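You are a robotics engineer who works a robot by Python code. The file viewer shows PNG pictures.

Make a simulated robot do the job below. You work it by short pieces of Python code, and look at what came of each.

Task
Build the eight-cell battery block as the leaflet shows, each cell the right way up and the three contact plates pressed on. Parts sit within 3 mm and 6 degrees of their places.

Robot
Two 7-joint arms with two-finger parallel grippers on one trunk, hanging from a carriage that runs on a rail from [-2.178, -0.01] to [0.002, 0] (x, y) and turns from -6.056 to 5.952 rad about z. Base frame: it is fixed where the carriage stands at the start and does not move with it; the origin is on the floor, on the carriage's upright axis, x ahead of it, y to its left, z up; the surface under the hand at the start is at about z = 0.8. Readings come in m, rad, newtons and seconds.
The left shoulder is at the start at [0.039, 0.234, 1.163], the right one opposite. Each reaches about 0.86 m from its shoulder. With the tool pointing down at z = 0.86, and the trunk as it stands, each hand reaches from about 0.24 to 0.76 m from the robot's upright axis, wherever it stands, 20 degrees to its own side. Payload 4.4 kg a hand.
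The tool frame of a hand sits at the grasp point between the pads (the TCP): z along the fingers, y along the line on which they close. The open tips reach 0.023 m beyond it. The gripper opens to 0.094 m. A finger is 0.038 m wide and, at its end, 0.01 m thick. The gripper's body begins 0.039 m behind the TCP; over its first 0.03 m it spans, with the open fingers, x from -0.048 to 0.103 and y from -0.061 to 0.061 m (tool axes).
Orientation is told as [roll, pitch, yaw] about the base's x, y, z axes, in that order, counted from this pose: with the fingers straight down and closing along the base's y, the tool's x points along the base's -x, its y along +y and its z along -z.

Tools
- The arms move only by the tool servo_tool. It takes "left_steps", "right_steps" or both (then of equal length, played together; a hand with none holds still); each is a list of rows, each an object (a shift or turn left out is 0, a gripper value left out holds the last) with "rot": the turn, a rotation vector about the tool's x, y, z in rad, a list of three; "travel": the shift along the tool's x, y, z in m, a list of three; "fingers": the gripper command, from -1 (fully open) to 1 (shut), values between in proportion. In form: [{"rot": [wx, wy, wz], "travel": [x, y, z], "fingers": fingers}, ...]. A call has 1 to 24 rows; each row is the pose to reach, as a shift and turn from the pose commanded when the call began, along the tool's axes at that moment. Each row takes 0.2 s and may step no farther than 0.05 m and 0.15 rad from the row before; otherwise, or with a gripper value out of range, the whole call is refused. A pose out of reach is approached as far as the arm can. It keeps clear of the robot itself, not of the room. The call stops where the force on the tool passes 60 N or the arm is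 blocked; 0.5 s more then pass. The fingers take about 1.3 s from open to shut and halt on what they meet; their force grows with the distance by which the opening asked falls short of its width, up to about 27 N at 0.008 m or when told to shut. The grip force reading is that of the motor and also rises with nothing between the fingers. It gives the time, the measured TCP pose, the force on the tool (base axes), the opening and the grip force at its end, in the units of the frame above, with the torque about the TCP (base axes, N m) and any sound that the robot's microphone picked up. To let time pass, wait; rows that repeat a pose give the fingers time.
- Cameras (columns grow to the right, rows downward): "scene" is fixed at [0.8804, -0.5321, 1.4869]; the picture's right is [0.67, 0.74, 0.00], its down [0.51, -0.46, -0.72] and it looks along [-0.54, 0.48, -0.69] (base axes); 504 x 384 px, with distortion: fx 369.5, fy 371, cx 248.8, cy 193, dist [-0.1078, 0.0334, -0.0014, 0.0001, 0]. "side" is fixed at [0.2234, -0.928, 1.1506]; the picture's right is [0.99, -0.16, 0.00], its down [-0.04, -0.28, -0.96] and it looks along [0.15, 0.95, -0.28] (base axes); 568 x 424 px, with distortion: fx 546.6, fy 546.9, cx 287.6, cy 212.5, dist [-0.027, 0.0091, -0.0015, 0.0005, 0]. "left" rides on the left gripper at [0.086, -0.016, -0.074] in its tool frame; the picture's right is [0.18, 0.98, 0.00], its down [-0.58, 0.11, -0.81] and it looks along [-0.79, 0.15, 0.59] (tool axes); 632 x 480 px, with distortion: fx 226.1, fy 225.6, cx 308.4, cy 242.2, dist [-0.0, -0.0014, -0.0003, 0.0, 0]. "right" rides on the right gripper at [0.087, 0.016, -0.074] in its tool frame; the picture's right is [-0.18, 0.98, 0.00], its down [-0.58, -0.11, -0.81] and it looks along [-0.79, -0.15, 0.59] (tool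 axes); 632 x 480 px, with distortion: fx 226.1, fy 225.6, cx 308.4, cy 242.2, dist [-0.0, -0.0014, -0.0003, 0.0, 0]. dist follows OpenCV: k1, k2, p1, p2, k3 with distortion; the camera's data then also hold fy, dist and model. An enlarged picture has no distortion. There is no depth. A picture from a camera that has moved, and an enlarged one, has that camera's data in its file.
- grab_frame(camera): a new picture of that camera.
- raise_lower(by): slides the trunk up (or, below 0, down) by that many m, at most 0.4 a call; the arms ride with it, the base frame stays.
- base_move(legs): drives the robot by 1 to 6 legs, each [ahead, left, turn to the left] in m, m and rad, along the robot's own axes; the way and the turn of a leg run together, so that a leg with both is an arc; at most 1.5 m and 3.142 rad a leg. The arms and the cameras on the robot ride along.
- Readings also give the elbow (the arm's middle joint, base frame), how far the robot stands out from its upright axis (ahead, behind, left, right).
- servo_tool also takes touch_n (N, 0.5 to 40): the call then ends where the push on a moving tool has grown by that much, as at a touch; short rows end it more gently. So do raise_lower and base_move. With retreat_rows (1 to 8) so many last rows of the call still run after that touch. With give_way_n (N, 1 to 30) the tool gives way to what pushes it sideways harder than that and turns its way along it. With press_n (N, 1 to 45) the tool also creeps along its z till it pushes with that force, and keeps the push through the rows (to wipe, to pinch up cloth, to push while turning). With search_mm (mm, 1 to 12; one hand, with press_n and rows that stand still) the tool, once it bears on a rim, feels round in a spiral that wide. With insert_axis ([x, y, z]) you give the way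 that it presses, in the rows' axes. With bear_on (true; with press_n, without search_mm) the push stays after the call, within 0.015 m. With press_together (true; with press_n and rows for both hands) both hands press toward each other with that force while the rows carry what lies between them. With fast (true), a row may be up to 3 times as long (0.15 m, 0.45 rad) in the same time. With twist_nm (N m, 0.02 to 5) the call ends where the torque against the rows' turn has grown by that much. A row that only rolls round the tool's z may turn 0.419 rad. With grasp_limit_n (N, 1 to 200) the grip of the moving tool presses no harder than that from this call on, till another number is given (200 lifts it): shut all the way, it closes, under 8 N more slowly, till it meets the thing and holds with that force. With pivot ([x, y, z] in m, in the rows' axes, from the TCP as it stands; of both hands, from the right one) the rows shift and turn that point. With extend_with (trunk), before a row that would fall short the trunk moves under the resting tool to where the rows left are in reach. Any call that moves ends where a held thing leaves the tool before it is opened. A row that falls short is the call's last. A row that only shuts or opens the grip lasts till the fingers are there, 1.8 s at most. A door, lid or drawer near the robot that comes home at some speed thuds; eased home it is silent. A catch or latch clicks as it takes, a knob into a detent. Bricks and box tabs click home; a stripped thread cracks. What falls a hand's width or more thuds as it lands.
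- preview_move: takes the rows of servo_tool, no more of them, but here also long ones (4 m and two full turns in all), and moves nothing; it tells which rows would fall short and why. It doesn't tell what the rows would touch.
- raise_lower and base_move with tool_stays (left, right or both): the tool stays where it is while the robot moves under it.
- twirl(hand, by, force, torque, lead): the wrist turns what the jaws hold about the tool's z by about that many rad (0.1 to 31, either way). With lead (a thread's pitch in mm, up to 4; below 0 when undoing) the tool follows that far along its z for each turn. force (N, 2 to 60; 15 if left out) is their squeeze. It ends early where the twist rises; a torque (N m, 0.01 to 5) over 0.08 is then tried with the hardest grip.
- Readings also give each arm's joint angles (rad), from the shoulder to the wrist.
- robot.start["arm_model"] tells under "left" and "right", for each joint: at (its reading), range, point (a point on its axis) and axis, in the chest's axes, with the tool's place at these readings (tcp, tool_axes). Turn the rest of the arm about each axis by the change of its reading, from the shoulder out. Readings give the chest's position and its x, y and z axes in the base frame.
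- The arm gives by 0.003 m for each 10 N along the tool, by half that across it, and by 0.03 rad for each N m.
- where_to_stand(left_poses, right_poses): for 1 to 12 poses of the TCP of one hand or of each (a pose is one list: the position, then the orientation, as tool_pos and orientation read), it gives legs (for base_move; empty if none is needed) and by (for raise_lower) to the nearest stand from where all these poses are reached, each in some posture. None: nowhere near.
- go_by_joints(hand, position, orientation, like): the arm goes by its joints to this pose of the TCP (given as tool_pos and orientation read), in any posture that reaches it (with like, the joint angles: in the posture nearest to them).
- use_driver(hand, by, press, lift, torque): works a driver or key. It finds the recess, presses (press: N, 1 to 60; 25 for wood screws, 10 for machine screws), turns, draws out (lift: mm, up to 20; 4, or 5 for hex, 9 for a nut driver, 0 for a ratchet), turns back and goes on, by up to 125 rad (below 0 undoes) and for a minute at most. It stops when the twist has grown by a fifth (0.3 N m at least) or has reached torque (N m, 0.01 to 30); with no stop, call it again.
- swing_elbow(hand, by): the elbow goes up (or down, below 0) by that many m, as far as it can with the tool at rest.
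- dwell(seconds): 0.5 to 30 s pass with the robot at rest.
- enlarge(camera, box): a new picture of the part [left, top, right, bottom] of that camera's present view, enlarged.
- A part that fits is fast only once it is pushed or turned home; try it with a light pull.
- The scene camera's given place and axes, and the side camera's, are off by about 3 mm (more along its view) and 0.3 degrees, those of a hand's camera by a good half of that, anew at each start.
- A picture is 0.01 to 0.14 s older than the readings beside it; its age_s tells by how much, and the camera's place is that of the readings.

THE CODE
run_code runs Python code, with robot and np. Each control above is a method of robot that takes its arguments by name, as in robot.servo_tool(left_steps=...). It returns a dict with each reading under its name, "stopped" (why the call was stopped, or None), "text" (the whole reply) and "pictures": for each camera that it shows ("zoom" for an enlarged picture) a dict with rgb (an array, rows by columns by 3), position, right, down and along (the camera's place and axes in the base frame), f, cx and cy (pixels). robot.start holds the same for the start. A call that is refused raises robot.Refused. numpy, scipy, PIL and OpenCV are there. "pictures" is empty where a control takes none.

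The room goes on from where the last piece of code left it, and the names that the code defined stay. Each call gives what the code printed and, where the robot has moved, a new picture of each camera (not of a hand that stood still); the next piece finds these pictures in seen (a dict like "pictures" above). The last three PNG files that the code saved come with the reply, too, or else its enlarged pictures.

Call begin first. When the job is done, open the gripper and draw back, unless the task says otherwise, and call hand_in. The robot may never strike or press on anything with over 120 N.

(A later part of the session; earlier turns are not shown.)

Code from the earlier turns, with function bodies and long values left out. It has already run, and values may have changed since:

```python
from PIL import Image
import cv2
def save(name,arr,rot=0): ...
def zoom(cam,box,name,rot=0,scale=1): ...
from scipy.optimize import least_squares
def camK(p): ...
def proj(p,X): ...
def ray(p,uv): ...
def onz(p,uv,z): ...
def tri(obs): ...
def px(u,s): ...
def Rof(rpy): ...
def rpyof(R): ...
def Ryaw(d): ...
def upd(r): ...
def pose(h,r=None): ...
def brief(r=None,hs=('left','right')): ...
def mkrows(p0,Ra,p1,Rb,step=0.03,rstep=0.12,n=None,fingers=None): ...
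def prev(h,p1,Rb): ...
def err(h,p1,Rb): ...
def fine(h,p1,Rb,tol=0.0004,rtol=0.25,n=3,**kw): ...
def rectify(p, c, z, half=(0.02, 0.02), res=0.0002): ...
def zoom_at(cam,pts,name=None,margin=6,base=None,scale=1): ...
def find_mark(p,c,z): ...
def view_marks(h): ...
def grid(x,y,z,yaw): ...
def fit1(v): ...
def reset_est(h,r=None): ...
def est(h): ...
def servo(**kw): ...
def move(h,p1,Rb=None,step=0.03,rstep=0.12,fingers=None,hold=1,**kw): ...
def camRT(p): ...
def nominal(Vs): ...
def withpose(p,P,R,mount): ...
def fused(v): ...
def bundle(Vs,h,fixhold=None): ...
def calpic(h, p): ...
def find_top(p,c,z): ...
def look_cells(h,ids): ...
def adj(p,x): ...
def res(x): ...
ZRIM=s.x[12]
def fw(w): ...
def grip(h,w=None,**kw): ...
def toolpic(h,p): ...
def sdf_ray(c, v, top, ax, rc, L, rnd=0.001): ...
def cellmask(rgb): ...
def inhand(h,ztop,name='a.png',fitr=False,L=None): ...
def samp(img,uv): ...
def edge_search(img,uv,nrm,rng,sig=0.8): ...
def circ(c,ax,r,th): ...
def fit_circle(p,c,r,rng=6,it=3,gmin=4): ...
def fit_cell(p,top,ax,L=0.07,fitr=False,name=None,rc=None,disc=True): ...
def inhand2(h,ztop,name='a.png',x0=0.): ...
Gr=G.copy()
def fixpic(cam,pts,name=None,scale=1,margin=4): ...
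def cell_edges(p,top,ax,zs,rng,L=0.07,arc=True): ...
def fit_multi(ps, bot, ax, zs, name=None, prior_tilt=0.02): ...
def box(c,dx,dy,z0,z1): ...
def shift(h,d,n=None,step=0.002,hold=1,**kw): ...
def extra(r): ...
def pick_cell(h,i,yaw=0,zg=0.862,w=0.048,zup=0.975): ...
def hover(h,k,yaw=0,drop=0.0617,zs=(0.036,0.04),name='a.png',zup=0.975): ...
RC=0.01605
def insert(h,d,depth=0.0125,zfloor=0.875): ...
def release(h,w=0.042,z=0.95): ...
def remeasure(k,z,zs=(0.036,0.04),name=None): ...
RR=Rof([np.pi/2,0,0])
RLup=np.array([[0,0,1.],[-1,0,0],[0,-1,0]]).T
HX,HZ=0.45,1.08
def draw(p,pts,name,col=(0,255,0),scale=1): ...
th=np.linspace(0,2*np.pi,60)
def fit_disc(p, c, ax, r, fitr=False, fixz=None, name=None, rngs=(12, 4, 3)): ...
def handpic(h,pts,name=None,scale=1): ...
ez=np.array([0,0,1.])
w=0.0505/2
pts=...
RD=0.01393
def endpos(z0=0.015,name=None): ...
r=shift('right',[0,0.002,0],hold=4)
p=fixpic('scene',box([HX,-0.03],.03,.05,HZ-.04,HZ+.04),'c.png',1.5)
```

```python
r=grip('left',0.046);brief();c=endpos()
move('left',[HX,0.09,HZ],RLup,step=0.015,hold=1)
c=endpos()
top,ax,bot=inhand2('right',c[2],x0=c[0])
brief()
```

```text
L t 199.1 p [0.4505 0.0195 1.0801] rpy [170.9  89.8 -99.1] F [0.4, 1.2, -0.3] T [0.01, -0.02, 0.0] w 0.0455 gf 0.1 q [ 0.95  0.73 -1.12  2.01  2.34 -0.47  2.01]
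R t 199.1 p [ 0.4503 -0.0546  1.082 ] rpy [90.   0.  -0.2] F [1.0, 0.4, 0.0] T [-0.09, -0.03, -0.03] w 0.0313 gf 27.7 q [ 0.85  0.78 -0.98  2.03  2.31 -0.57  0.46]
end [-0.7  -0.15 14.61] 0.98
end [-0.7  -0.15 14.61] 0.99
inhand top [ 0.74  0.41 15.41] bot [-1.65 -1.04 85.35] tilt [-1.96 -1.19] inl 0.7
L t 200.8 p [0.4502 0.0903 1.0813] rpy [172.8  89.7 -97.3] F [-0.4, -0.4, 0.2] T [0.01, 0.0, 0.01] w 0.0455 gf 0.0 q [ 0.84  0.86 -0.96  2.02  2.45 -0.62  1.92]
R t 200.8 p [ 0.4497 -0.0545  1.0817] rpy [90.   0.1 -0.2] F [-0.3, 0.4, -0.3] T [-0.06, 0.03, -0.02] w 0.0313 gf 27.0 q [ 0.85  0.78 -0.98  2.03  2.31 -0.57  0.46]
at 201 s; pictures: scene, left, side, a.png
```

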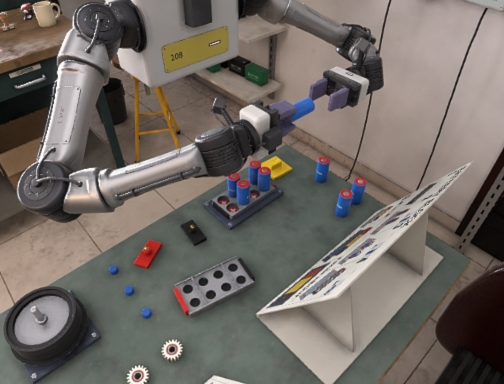

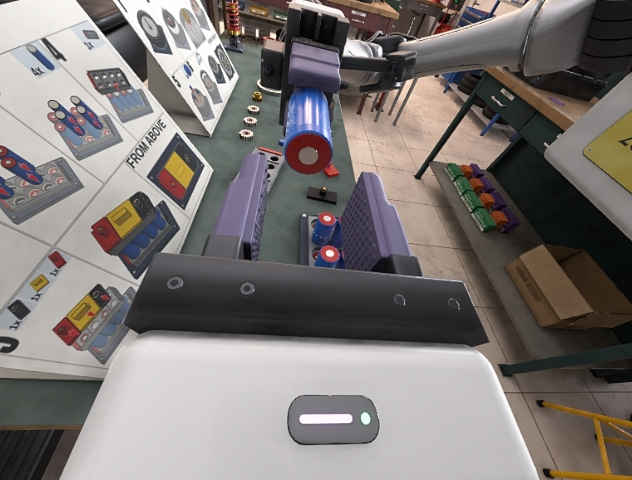

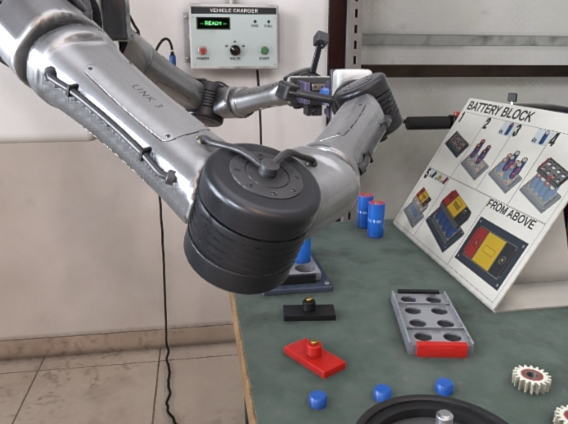

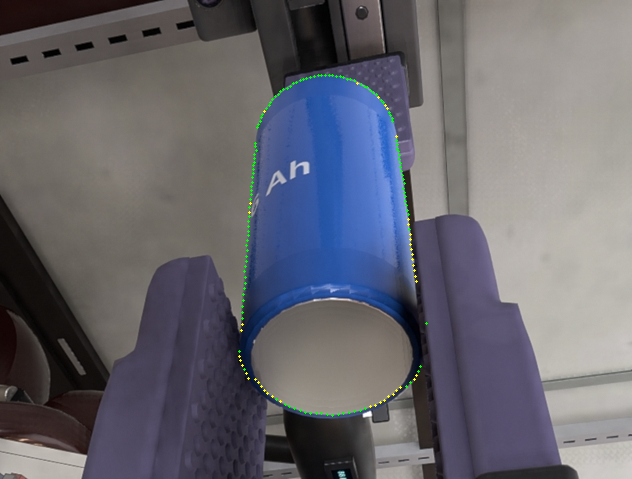

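```python
LC=0.069
move('left',[HX,0.20,1.05],Ryaw(0),rstep=0.1,hold=1)
g=Gr[3]
move('right',[0.42,-0.12,1.03],Ryaw(0),rstep=0.08,step=0.02,hold=1)
move('right',[g[0],g[1],0.99],Ryaw(0),step=0.015,hold=3)
c=endpos()
def measure_free(k,zb,zs=(0.014,0.014),name='a.png',cams=('side','scene'),xy=None):
    g=Gr[k];xy=g[:2] if xy is None else xy
    ps=[fixpic(cam,box(xy,.022,.022,zb-0.004,zb+0.074)) for cam in cams]
    b,x,q=fit_multi(ps,np.r_[xy,zb],[0,0,-1.],zs,name);print('off',((b-g)*1000).round(2),'tilt',np.degrees(x[:2]).round(2),round(q,2))
    return b-g,x
d,x=measure_free(3,0.99-0.0147-0.069)
brief(hs=['right'])
```

```text
end [-0.54 -0.17 14.53] 0.96
off [ 0.48 -0.6  81.51] tilt [-0.5   0.12] 0.84
R t 211.8 p [ 0.3446 -0.137   0.9901] rpy [ 0.2  0.3 -0.2] F [-0.6, 0.9, 0.2] T [0.03, 0.0, 0.01] w 0.0313 gf 26.7 q [ 1.59  0.73 -1.74  2.37  1.47 -1.45  1.65]
at 212 s; pictures: scene, right, left, side, a.png
```

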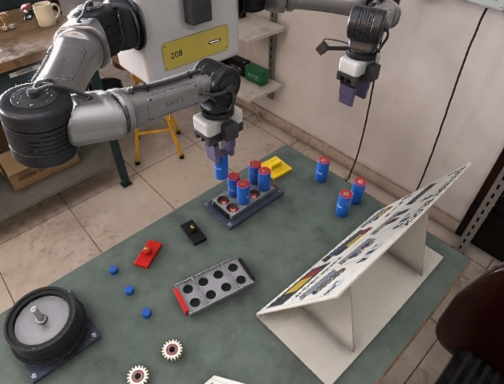

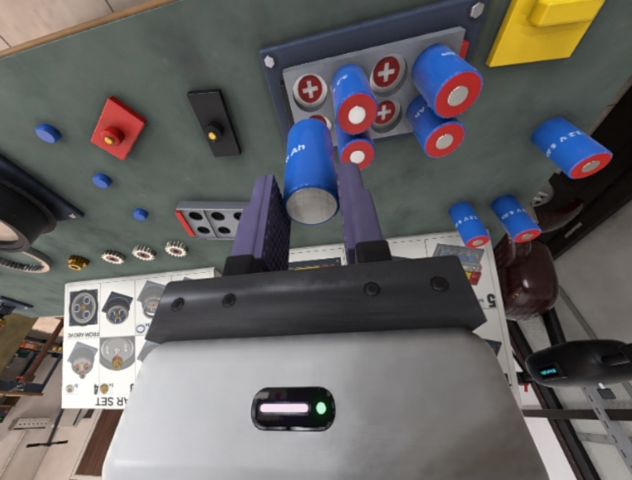

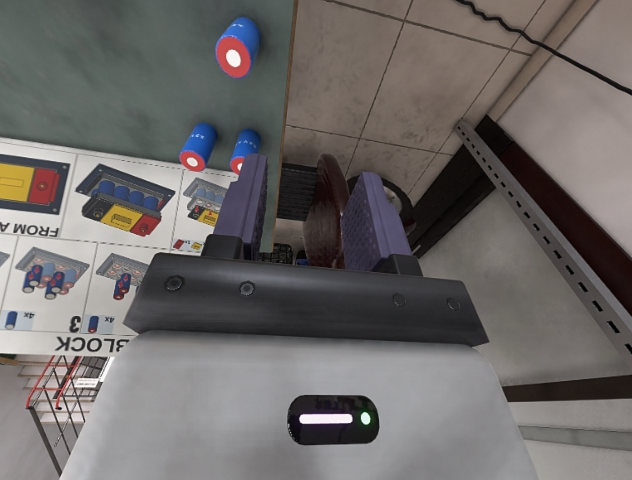

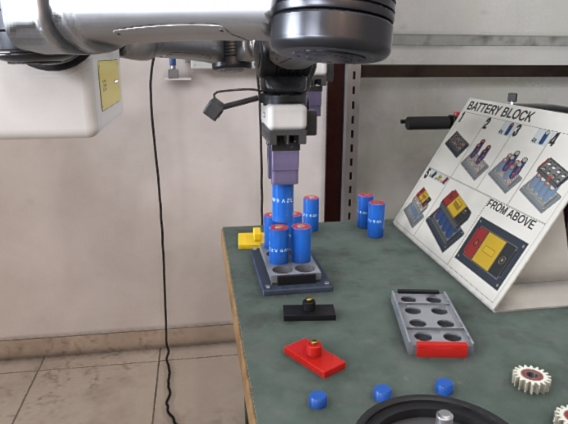

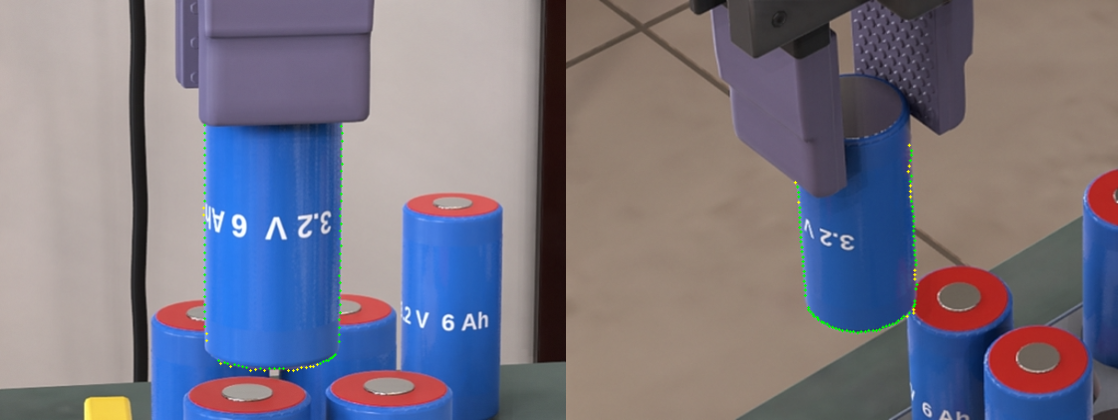

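```python
r=shift('right',[-d[0],-d[1],-(d[2]-0.003)],step=0.005,hold=3,touch_n=3)
d,x=measure_free(3,ZRIM+0.003)
brief(hs=['right'])
p=fixpic('scene',box(Gr[3],.03,.045,0.875,0.90),'b.png',1.3)
p=handpic('right',box([0,0],.03,.045,0.0,0.09),'c.png',1.3)
```

```text
off [ 0.3  -0.49  3.07] tilt [-1.02 -0.25] 0.87
R t 215.8 p [ 0.345  -0.1375  0.912 ] rpy [ 0.2  0.3 -0.2] F [0.4, -0.1, -0.5] T [-0.01, -0.02, 0.0] w 0.0313 gf 27.4 q [ 1.46  0.71 -1.86  2.31  1.27 -1.37  1.65]
at 216 s; pictures: scene, right, side, a.png, b.png, c.png
```

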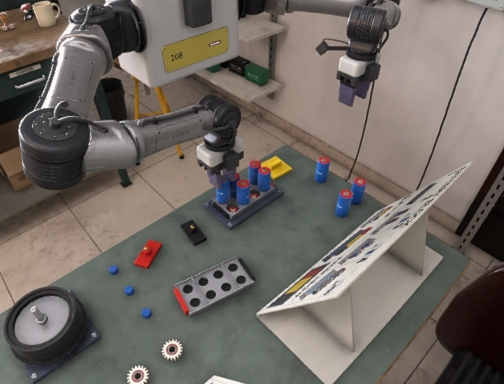

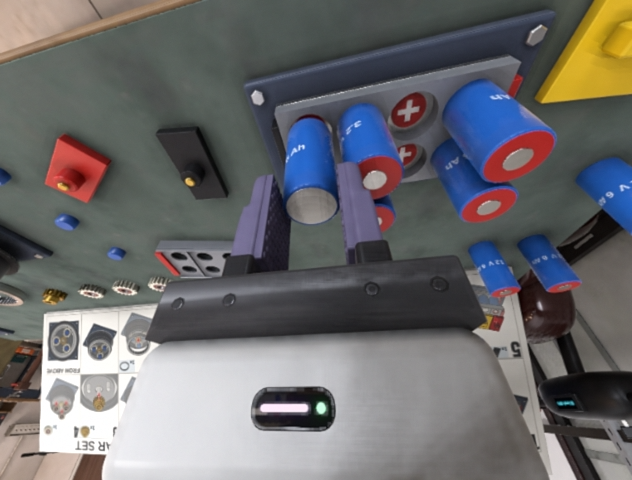

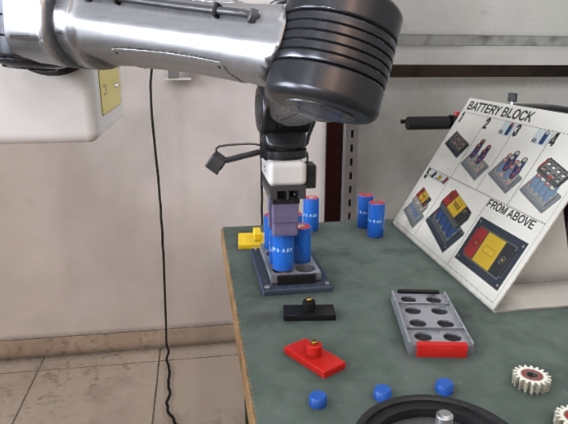

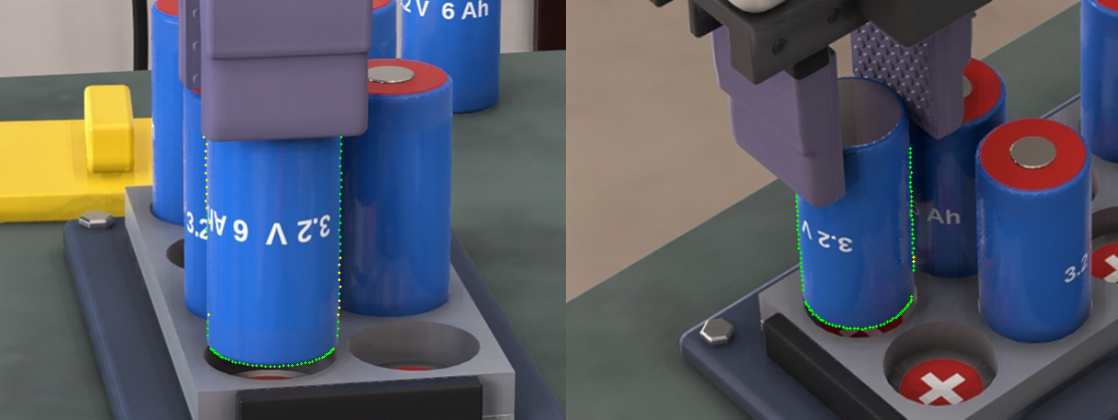

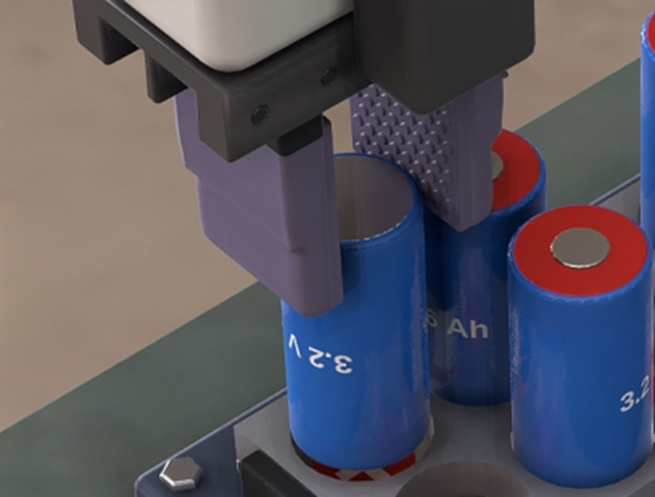

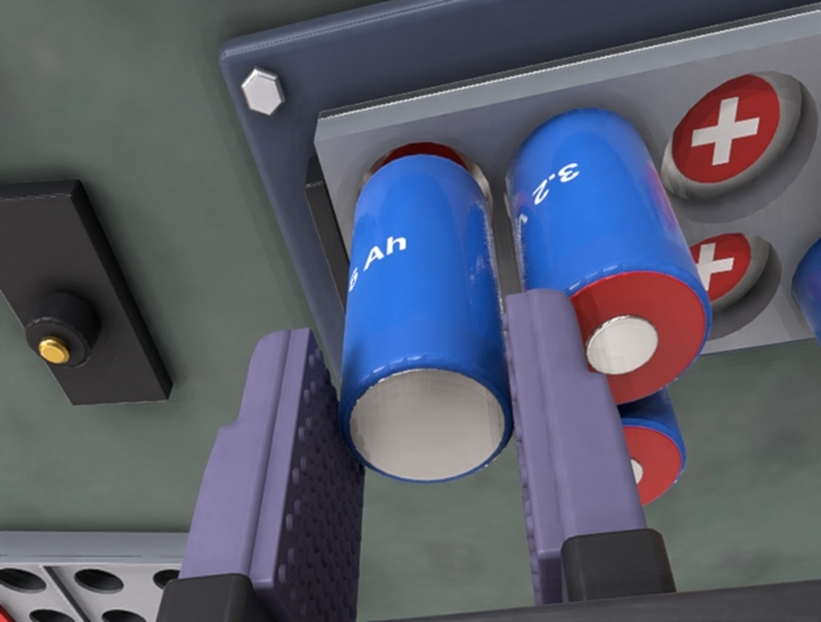

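```python
def hand_offset(k,zgap,cend,name='b.png',span=65):
    # cell bottom against the pocket rim, both by the right camera, in tool axes
    p=handpic('right',box([0,0],.021,.021,0.06,0.09))
    f=p['rgb'].astype(np.float32);cam=np.array(p['position'])
    top=np.array(cend,float);a=np.zeros(2)
    for rng in(14,5,3):
        ax=np.r_[a,1.];ax/=np.linalg.norm(ax)
        E=cell_edges(p,top,ax,0.04,rng,L=LC);c,v=ray(p,E)
        s=least_squares(lambda a:sdf_ray(c,v,top,np.r_[a,1.]/np.linalg.norm(np.r_[a,1.]),RC,LC)*1000,a,x_scale=0.01,loss='cauchy',f_scale=0.15);a=s.x
    bot=top+np.r_[a,1.]/np.linalg.norm(np.r_[a,1.])*LC
    pc=bot+[0,0,zgap];t0=np.arctan2(cam[1],cam[0]);th=t0+np.radians(np.linspace(-span,span,60))
    for rng in(7,4,3):
        P=pc+0.0164*np.c_[np.cos(th),np.sin(th),0*th];uv=proj(p,P);tg=np.gradient(uv,axis=0);n=np.c_[tg[:,1],-tg[:,0]];n/=np.linalg.norm(n,axis=1,keepdims=True)
        n*=np.sign(((uv-proj(p,pc))*n).sum(1))[:,None]
        # first departure from the flat top face, coming from outside
        ss=np.arange(rng+2,-rng-.01,-0.25);pr=samp(cv2.GaussianBlur(f,(0,0),0.7),uv[:,None,:]+ss[None,:,None]*n[:,None,:])
        g=np.linalg.norm(pr[:,4:]-pr[:,:-4],axis=2);e=[]
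        for i in range(len(uv)):
            j=np.where(g[i]>9)[0]
            if len(j):
                j=j[0]
                while j+1<g.shape[1] and g[i,j+1]>g[i,j]: j+=1
                e.append(uv[i]+ss[j+2]*n[i])
        e=np.array(e);Q=onz(p,e,pc[2])
        s2=least_squares(lambda b:(np.hypot(Q[:,0]-b[0],Q[:,1]-b[1])-0.0164)*1000,pc[:2],x_scale=0.001,loss='cauchy',f_scale=0.1);pc[:2]=s2.x
    im=p['rgb'].copy()
    for q,r_ in zip(E,s.fun): cv2.circle(im,tuple(np.round(q).astype(int)),1,(0,255,0) if abs(r_)<.2 else(255,255,0),-1)
    for q,r_ in zip(e,s2.fun): cv2.circle(im,tuple(np.round(q).astype(int)),1,(0,255,255) if abs(r_)<.2 else(255,0,255),-1)
    if name: Image.fromarray(im).save(name)
    o=est('right')[1]@(bot-pc)
    print('hand: cell-pocket',(o[:2]*1000).round(2),'bot',(bot*1000).round(2),'inl',(np.abs(s.fun)<.2).mean().round(2),(np.abs(s2.fun)<.2).sum())
    return o
cend=endpos()
hand_offset(3,0.003,cend)
shift('right',[-0.0003,0.0005,0],hold=3)
d,x=measure_free(3,ZRIM+0.003,name=None);hand_offset(3,d[2],cend)
r=shift('right',[0,0,-0.0075],step=0.0007,touch_n=2.5);brief(hs=['right'])
p=fixpic('side',box(Gr[3],.025,.025,0.82,0.90),'a.png',1.3)
p=fixpic('scene',box(Gr[3],.025,.025,0.82,0.90),'c.png',1.3)
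endpos()
```

```text
end [-0.6  -0.17 14.58] 0.97
hand: cell-pocket [ 0.51 -0.69] bot [-0.51 -0.79 83.58] inl 1.0 54
off [-0.38  0.15  3.7 ] tilt [-0.94 -0.26] 0.88
hand: cell-pocket [-0.24  0.01] bot [-0.51 -0.78 83.58] inl 0.95 50
R t 219.3 p [ 0.3429 -0.1364  0.9075] rpy [ 0.2  0.3 -0.2] F [0.4, -0.9, 0.6] T [0.05, 0.0, 0.02] w 0.0313 gf 27.2 q [ 1.45  0.71 -1.86  2.31  1.26 -1.36  1.65]
STOPPED: stopped in row 10 (right hand): the force on the tool changed by as much as was asked; the commanded pose now lies on the row's line, as far along as the tool got
end [-0.58 -0.17 14.57] 0.97
at 219 s; pictures: scene, right, side, b.png, a.png, c.png
```

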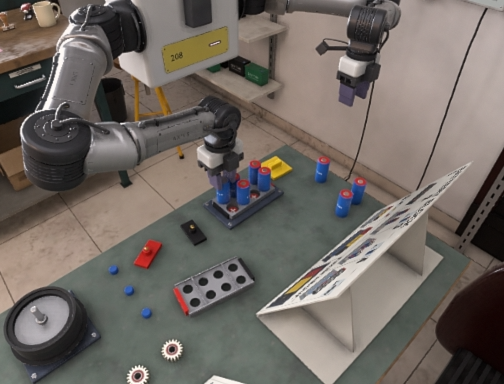

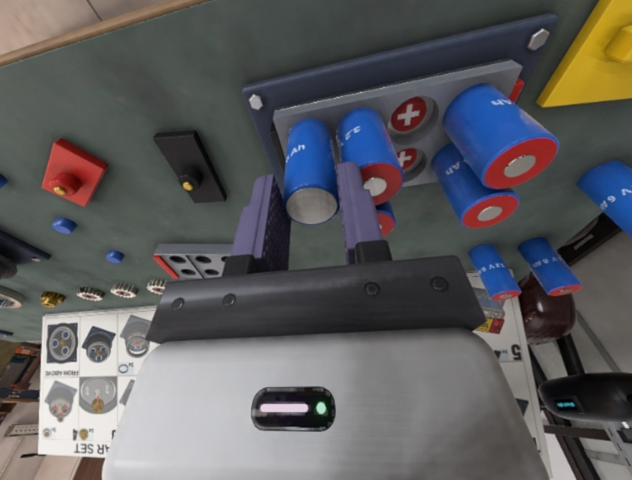

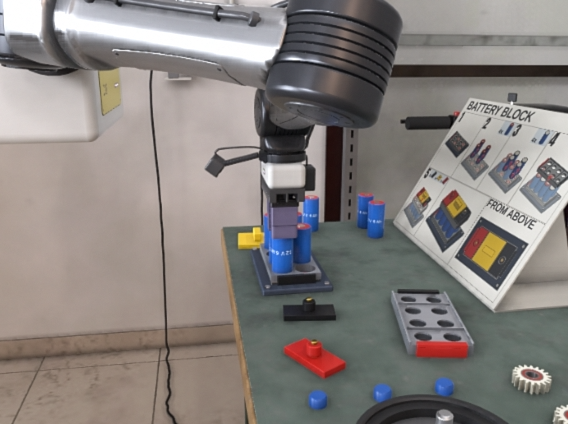

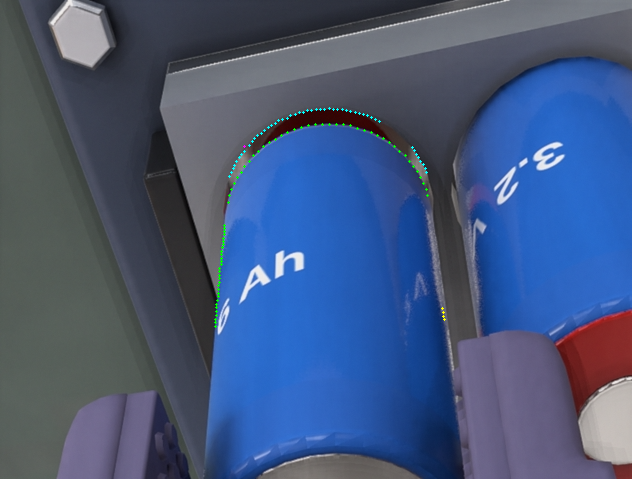

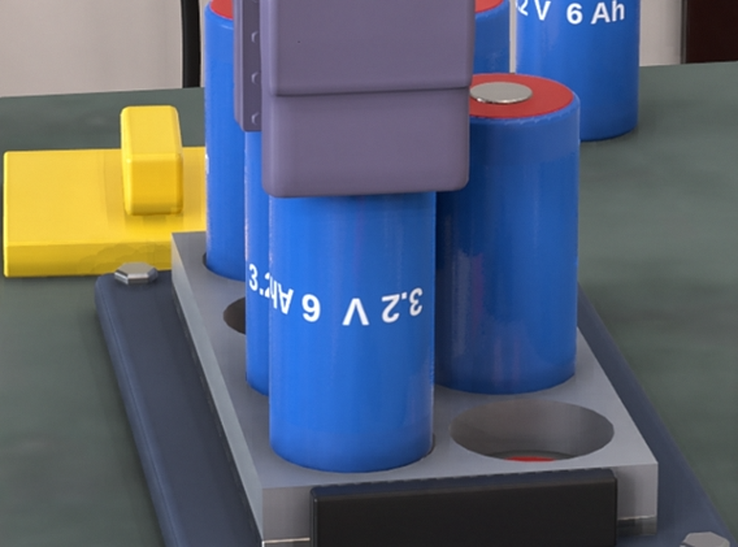

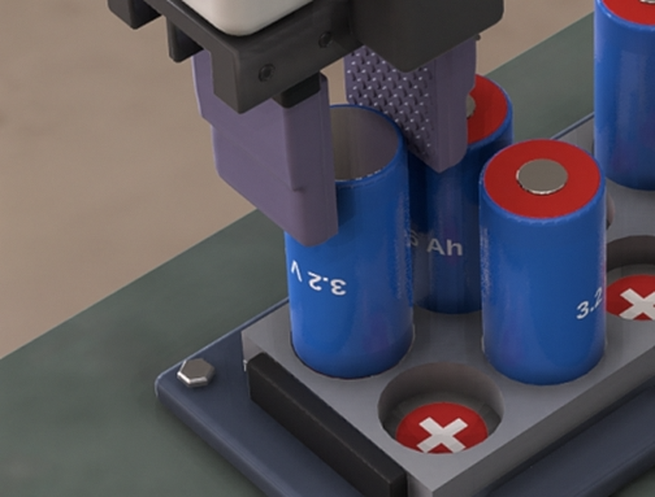

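```python
r=grip('right',0.036);brief(hs=['right']);print(extra(r))
p=fixpic('side',box(Gr[3],.025,.025,0.82,0.90),'a.png',1.3)
p=fixpic('scene',box(Gr[3],.025,.025,0.82,0.90),'b.png',1.3)
endpos(0.023,'c.png')
```

```text
R t 220.4 p [ 0.3429 -0.1364  0.9075] rpy [ 0.2  0.3 -0.2] F [0.1, 0.0, 0.7] T [-0.02, 0.01, -0.01] w 0.0366 gf 0.1 q [ 1.45  0.71 -1.86  2.31  1.26 -1.36  1.65]
{'left_mean force': [-0.02, 0.15, -0.07], 'right_mean force': [0.02, -0.1, 0.51]}
end [-0.34 -0.93 22.58] 0.99
at 220 s; pictures: scene, right, side, a.png, b.png, c.png
```

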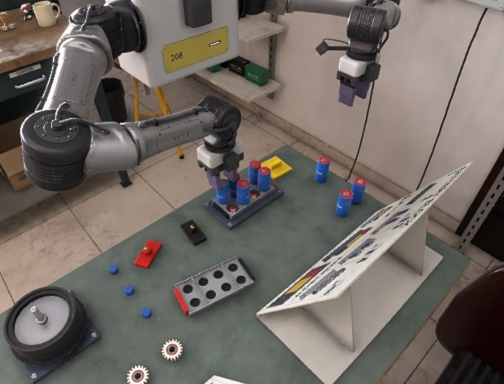

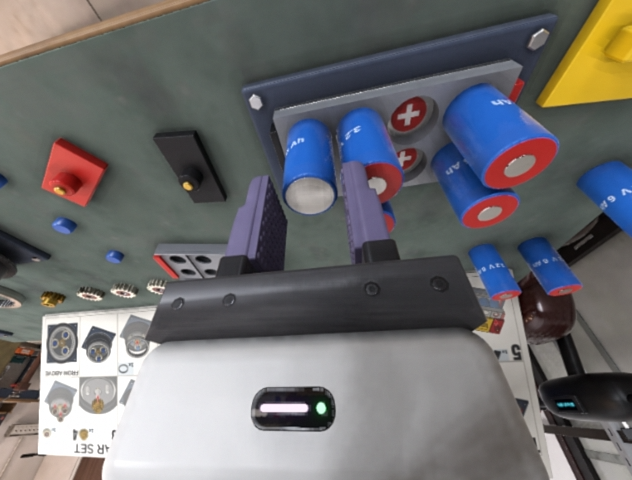

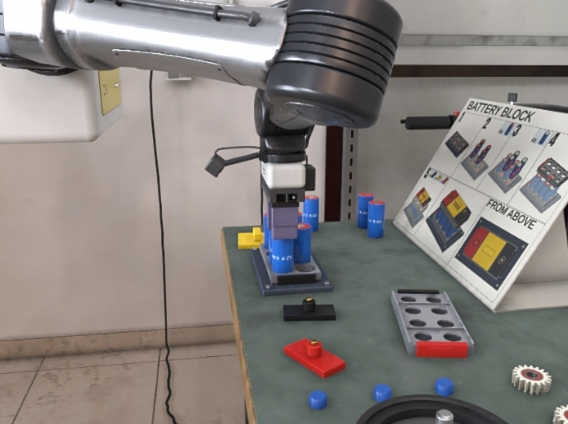

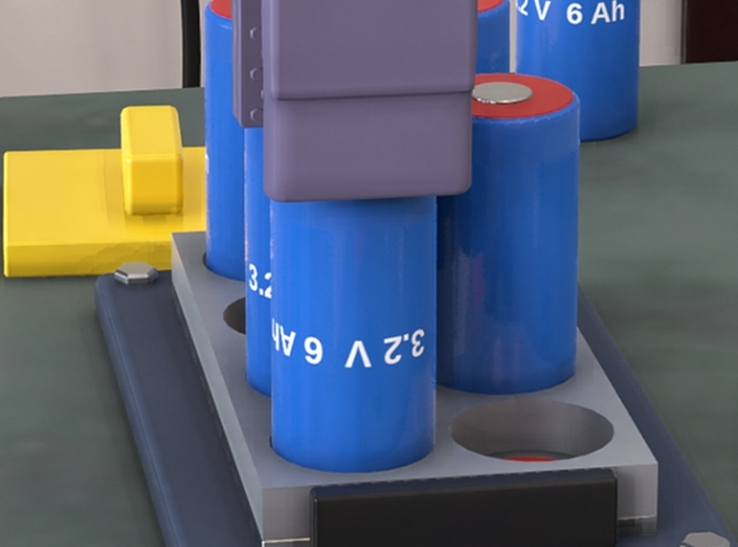

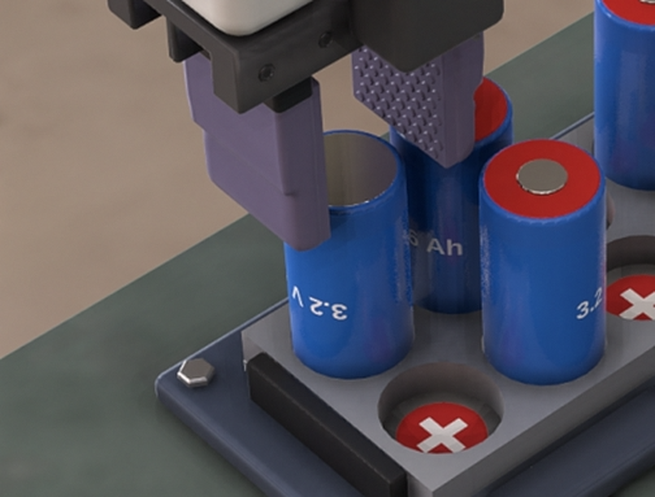

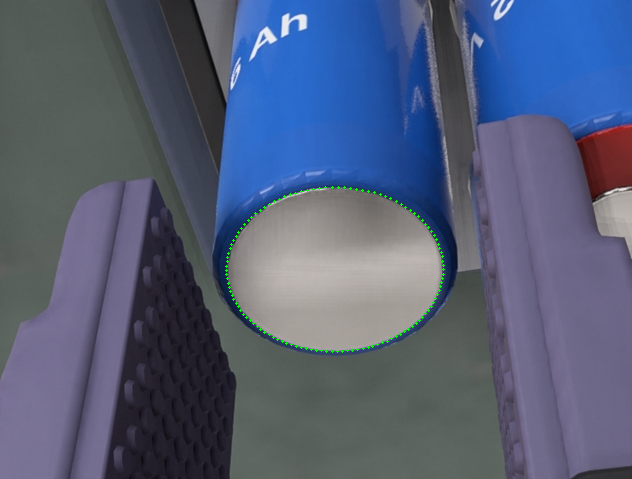

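```python
def up_right():
    p,R=est('right')
    move('right',[p[0],p[1],p[2]+0.02],None,step=0.005,hold=0)
    move('right',[p[0],p[1],1.0],None,step=0.02,hold=0)
def handover(i,w=0.046):
    move('right',[HX,-0.15,HZ],RR,rstep=0.1,hold=1,fingers=fw(0.05))
    if not pick_cell('left',i,w=w,zup=1.0): return False
    move('left',[HX,0.10,HZ],RLup,rstep=0.1,hold=1)
    move('left',[HX,0.02,HZ],RLup,step=0.02,hold=2)
    move('right',[HX,-0.075,HZ],RR,step=0.02,hold=2)
    r=move('right',[HX,-0.058,HZ],RR,step=0.005,hold=3,touch_n=3)
    if r['stopped']: return False
    for it in range(3):
        c=endpos(0.017 if it==0 else 0.0145,'a.png');e=c-[-0.0003,-0.0002,0.0145]
        if np.abs(e).max()>0.006: return False
        if np.abs(e).max()<0.0006: break
        shift('right',est('right')[1]@e*0.9,hold=3)
    r=grip('right');w_=r['right_gripper_width'];c=endpos();print('w',w_,r['right_ft_force'],r['left_ft_force'])
    if not(0.030<w_<0.033 and c[2]<0.016): return False
    grip('left',0.046)
    move('left',[HX,0.09,HZ],RLup,step=0.015,hold=0)
    c=endpos()
    move('left',[HX,0.20,1.05],Ryaw(0),rstep=0.1,hold=1)
    return True
def over_pocket(k):
    g=Gr[k]
    move('right',[0.42,-0.12,1.03],Ryaw(0),rstep=0.08,step=0.02,hold=1)
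    move('right',[g[0],g[1],0.99],Ryaw(0),step=0.015,hold=3)
    c=endpos()
    d,x=measure_free(k,0.99-c[2]-LC)
    return c,d,x
up_right()
if handover(4): cend,d,x=over_pocket(7)
brief()
```

```text
cell seen [0.35 0.46 0.  ]
w 0.0316 F [0.1, -1.1, 0.7]
lifted w 0.0316 [-0.1, -0.4, -1.5] elbow [0.3919, 0.3468, 1.1309]
end [-1.69 -0.2  18.07] 0.98
end [ 0.02  0.01 14.68] 0.99
end [ 0.01 -0.13 14.5 ] 0.97
w 0.0311 [0.5, 0.8, 0.0] [-0.4, -0.4, -1.2]
end [ 0.02 -0.14 14.49] 0.97
end [ 0.12 -0.16 14.48] 0.99
off [ 1.34 -0.93 80.87] tilt [-0.1  -0.08] 0.85
L t 260.5 p [0.4499 0.1992 1.0502] rpy [-0.2 -0.1  0.1] F [-0.5, -1.2, 0.1] T [0.02, 0.02, 0.03] w 0.0454 gf 0.1 q [ 1.37  0.82 -1.25  2.07  1.53 -1.78  1.22]
R t 260.5 p [ 0.3814 -0.1386  0.9898] rpy [-0.2 -0.1 -0.1] F [0.1, -0.1, -0.5] T [0.03, 0.02, -0.01] w 0.0311 gf 26.8 q [ 1.65  0.72 -1.78  2.26  1.52 -1.41  1.54]
at 261 s; pictures: scene, right, side, a.png
```

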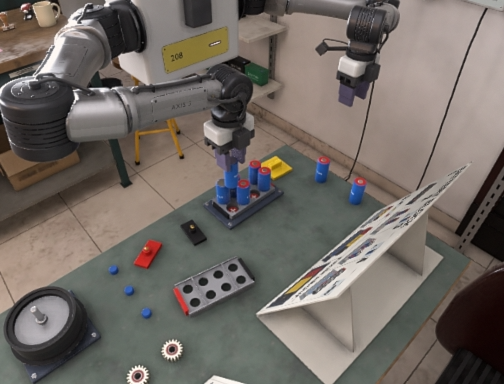

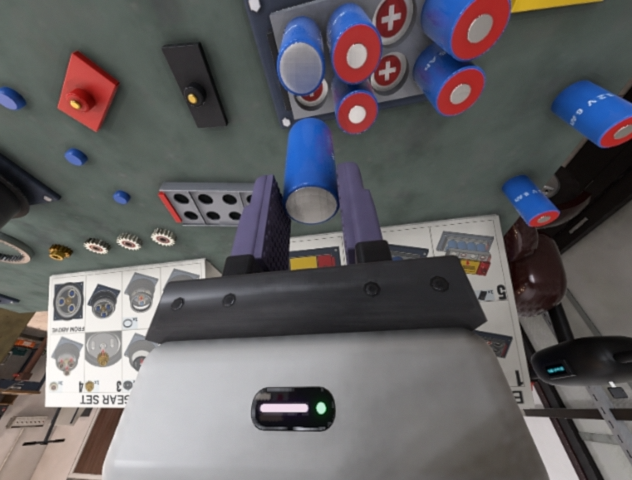

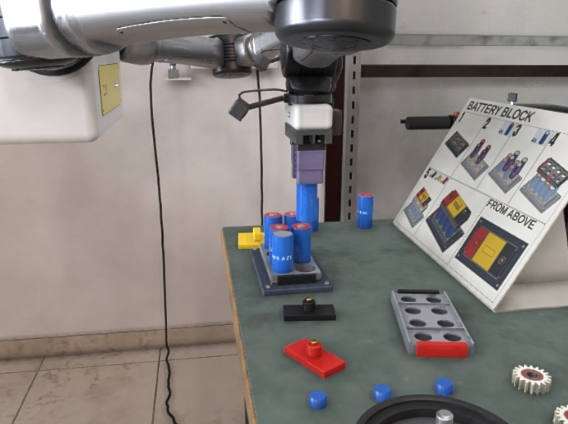

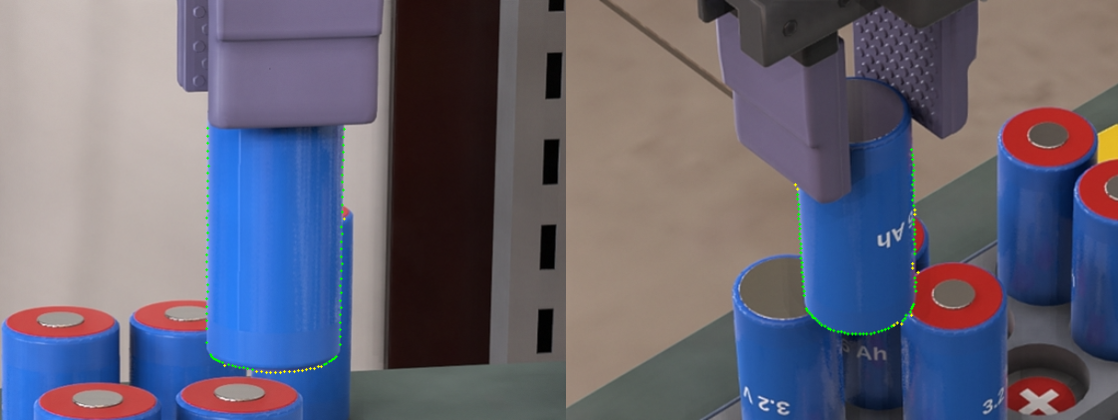

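```python
r=shift('right',[-d[0],-d[1]+0.0003,-(d[2]-0.003)],step=0.005,hold=3,touch_n=3)
for it in range(3):
    d,x=measure_free(7,ZRIM+0.003)
    if np.abs(d[:2]).max()<0.00035: break
    shift('right',[-d[0]*.8,-d[1]*.8,0],hold=3)
r=shift('right',[0,0,-(d[2]+0.004)],step=0.0007,touch_n=2.5);brief(hs=['right'])
p=fixpic('side',box(Gr[7],.025,.025,0.82,0.90),'b.png',1.3)
p=fixpic('scene',box(Gr[7],.025,.025,0.82,0.90),'c.png',1.3)
endpos()
```

```text
off [-0.05  0.93  2.21] tilt [-0.3  -0.44] 0.88
off [-0.07  1.    2.32] tilt [-0.34 -0.27] 0.87
off [-0.08 -0.49  2.86] tilt [-0.34 -0.38] 0.91
R t 269.8 p [ 0.3807 -0.1373  0.907 ] rpy [ 0.  -0.1 -0.2] F [0.2, 0.1, 0.1] T [0.04, 0.01, -0.03] w 0.0311 gf 27.5 q [ 1.5   0.69 -1.88  2.2   1.32 -1.32  1.55]
STOPPED: stopped in row 10 (right hand): the force on the tool changed by as much as was asked; the commanded pose now lies on the row's line, as far along as the tool got
end [ 0.01 -0.17 14.59] 0.99
at 270 s; pictures: scene, right, side, a.png, b.png, c.png
```

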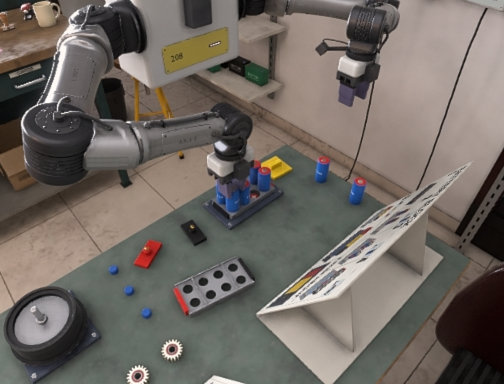

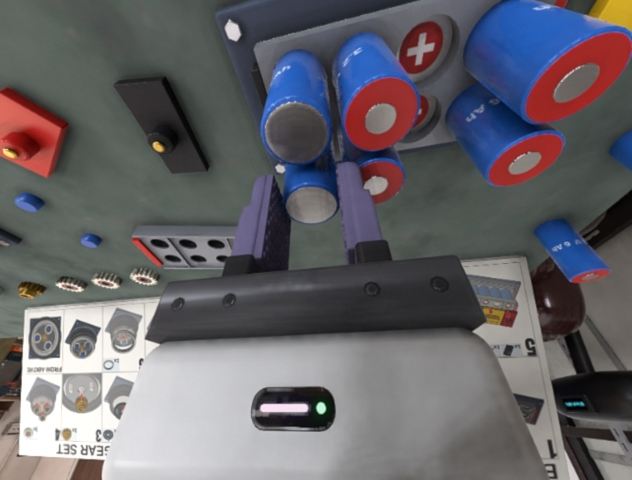

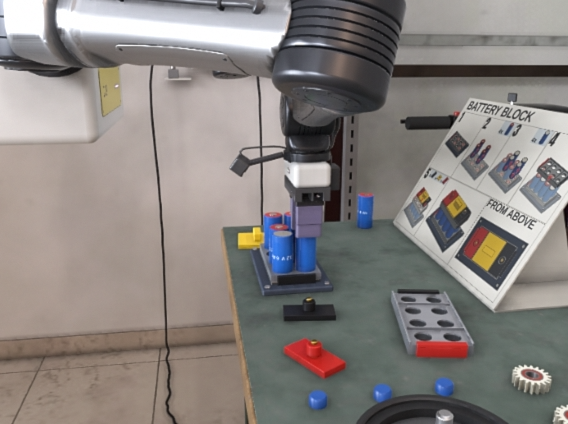

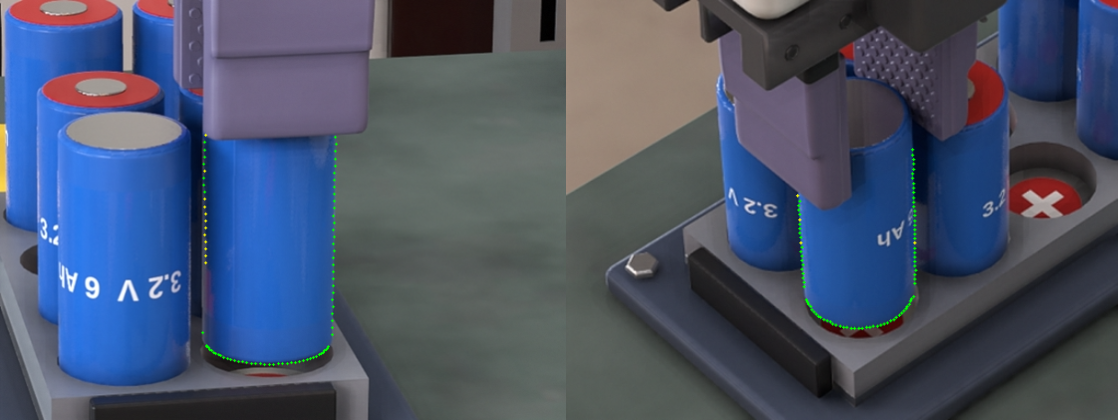

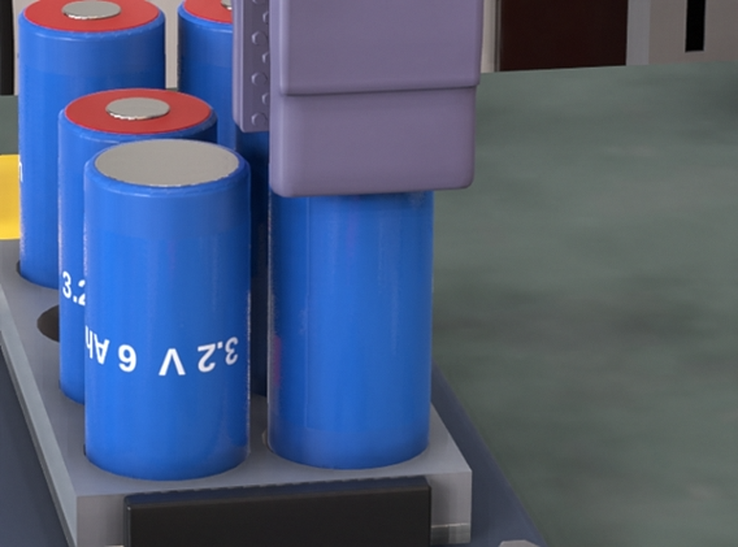

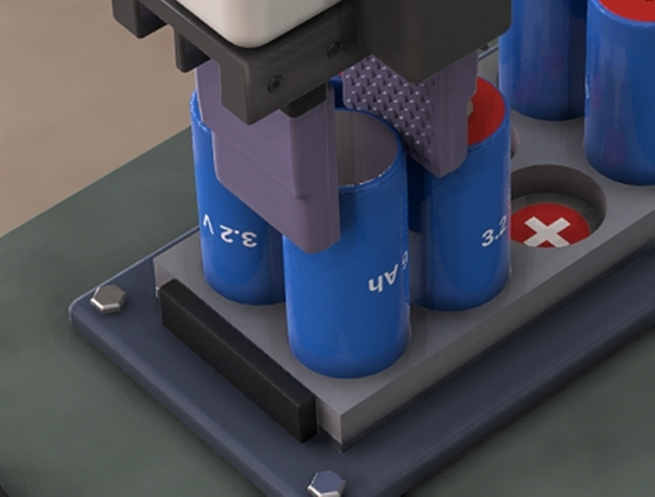

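```python
r=grip('right',0.036);c=endpos(0.023)
if c[2]>0.0215:
    up_right()
    if handover(0): cend,d,x=over_pocket(5)
brief()
```

```text
end [-0.09 -0.68 22.74] 1.01
cell seen [-0.15 -0.33  0.  ]
w 0.0315 F [-0.1, -0.2, -0.3]
lifted w 0.0315 [-0.6, 0.4, -1.6] elbow [0.344, 0.4369, 1.1129]
end [ 0.63 -0.26 15.68] 0.93
end [-0.19 -0.16 15.02] 0.94
end [-0.14 -0.08 14.81] 0.97
w 0.031 [-0.3, -0.4, 0.4] [-0.3, -0.3, -1.5]
end [-0.31 -0.12 14.97] 0.99
end [-0.14 -0.13 14.89] 0.99
off [ 0.97  0.9  79.03] tilt [ 0.02 -0.02] 0.92
L t 310.9 p [0.4496 0.1988 1.0502] rpy [0.1 0.  0.3] F [-0.3, 0.4, -0.4] T [0.02, 0.01, -0.01] w 0.0462 gf 0.0 q [ 1.35  0.82 -1.25  2.07  1.52 -1.79  1.22]
R t 310.9 p [ 0.3798 -0.0637  0.9879] rpy [ 0.  -0.1 -0.1] F [0.0, 0.1, 0.8] T [0.01, 0.01, 0.01] w 0.031 gf 27.4 q [ 1.68  0.48 -1.83  2.17  1.53 -1.34  1.68]
at 311 s; pictures: scene, right, side, a.png
```

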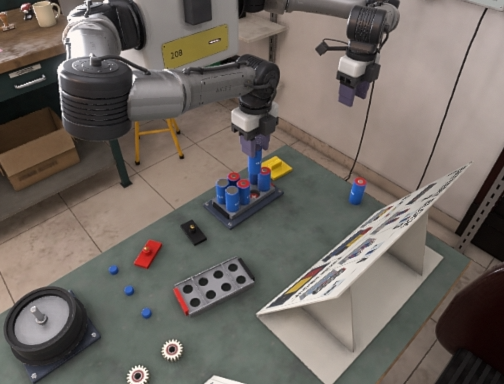

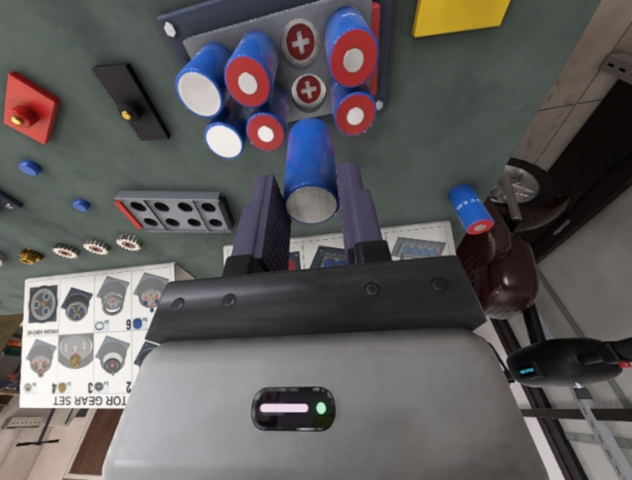

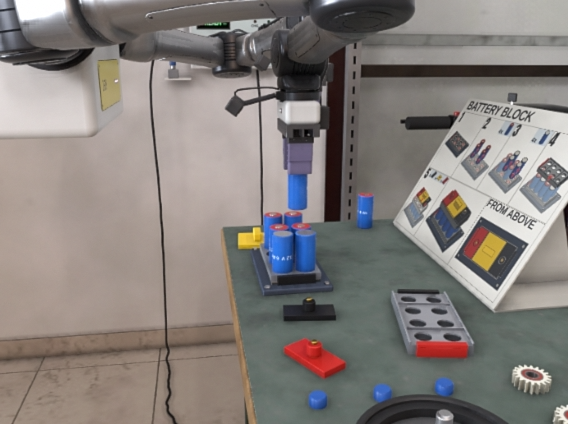

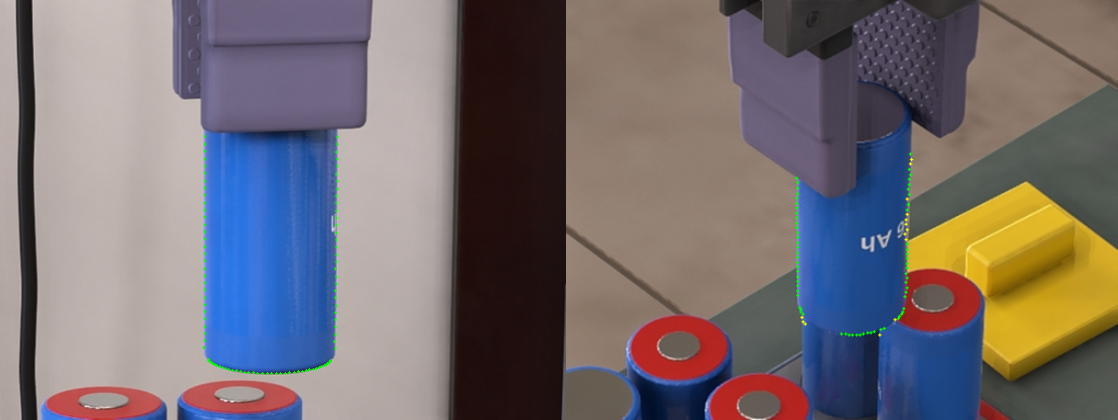

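```python
r=shift('right',[-d[0],-d[1],-(d[2]-0.003)],step=0.004,hold=3,touch_n=3)
brief(hs=['right'])
d,x=measure_free(5,ZRIM+0.003)
o=hand_offset(5,0.003,cend)
o=hand_offset(5,d[2],cend,name=None)
```

```text
R t 315.7 p [ 0.3806 -0.0667  0.9115] rpy [ 0.  -0.1 -0.1] F [-0.4, 0.0, 0.7] T [-0.02, 0.01, -0.05] w 0.031 gf 27.1 q [ 1.55  0.46 -1.93  2.12  1.35 -1.26  1.69]
off [ 0.48 -0.96  2.58] tilt [-0.29 -0.26] 0.9
hand: cell-pocket [ 0.85 -1.44] bot [-0.77 -0.46 83.89] inl 0.95 51
hand: cell-pocket [ 1.03 -1.47] bot [-0.77 -0.46 83.89] inl 0.92 52
at 316 s; pictures: scene, right, side, a.png, b.png
```

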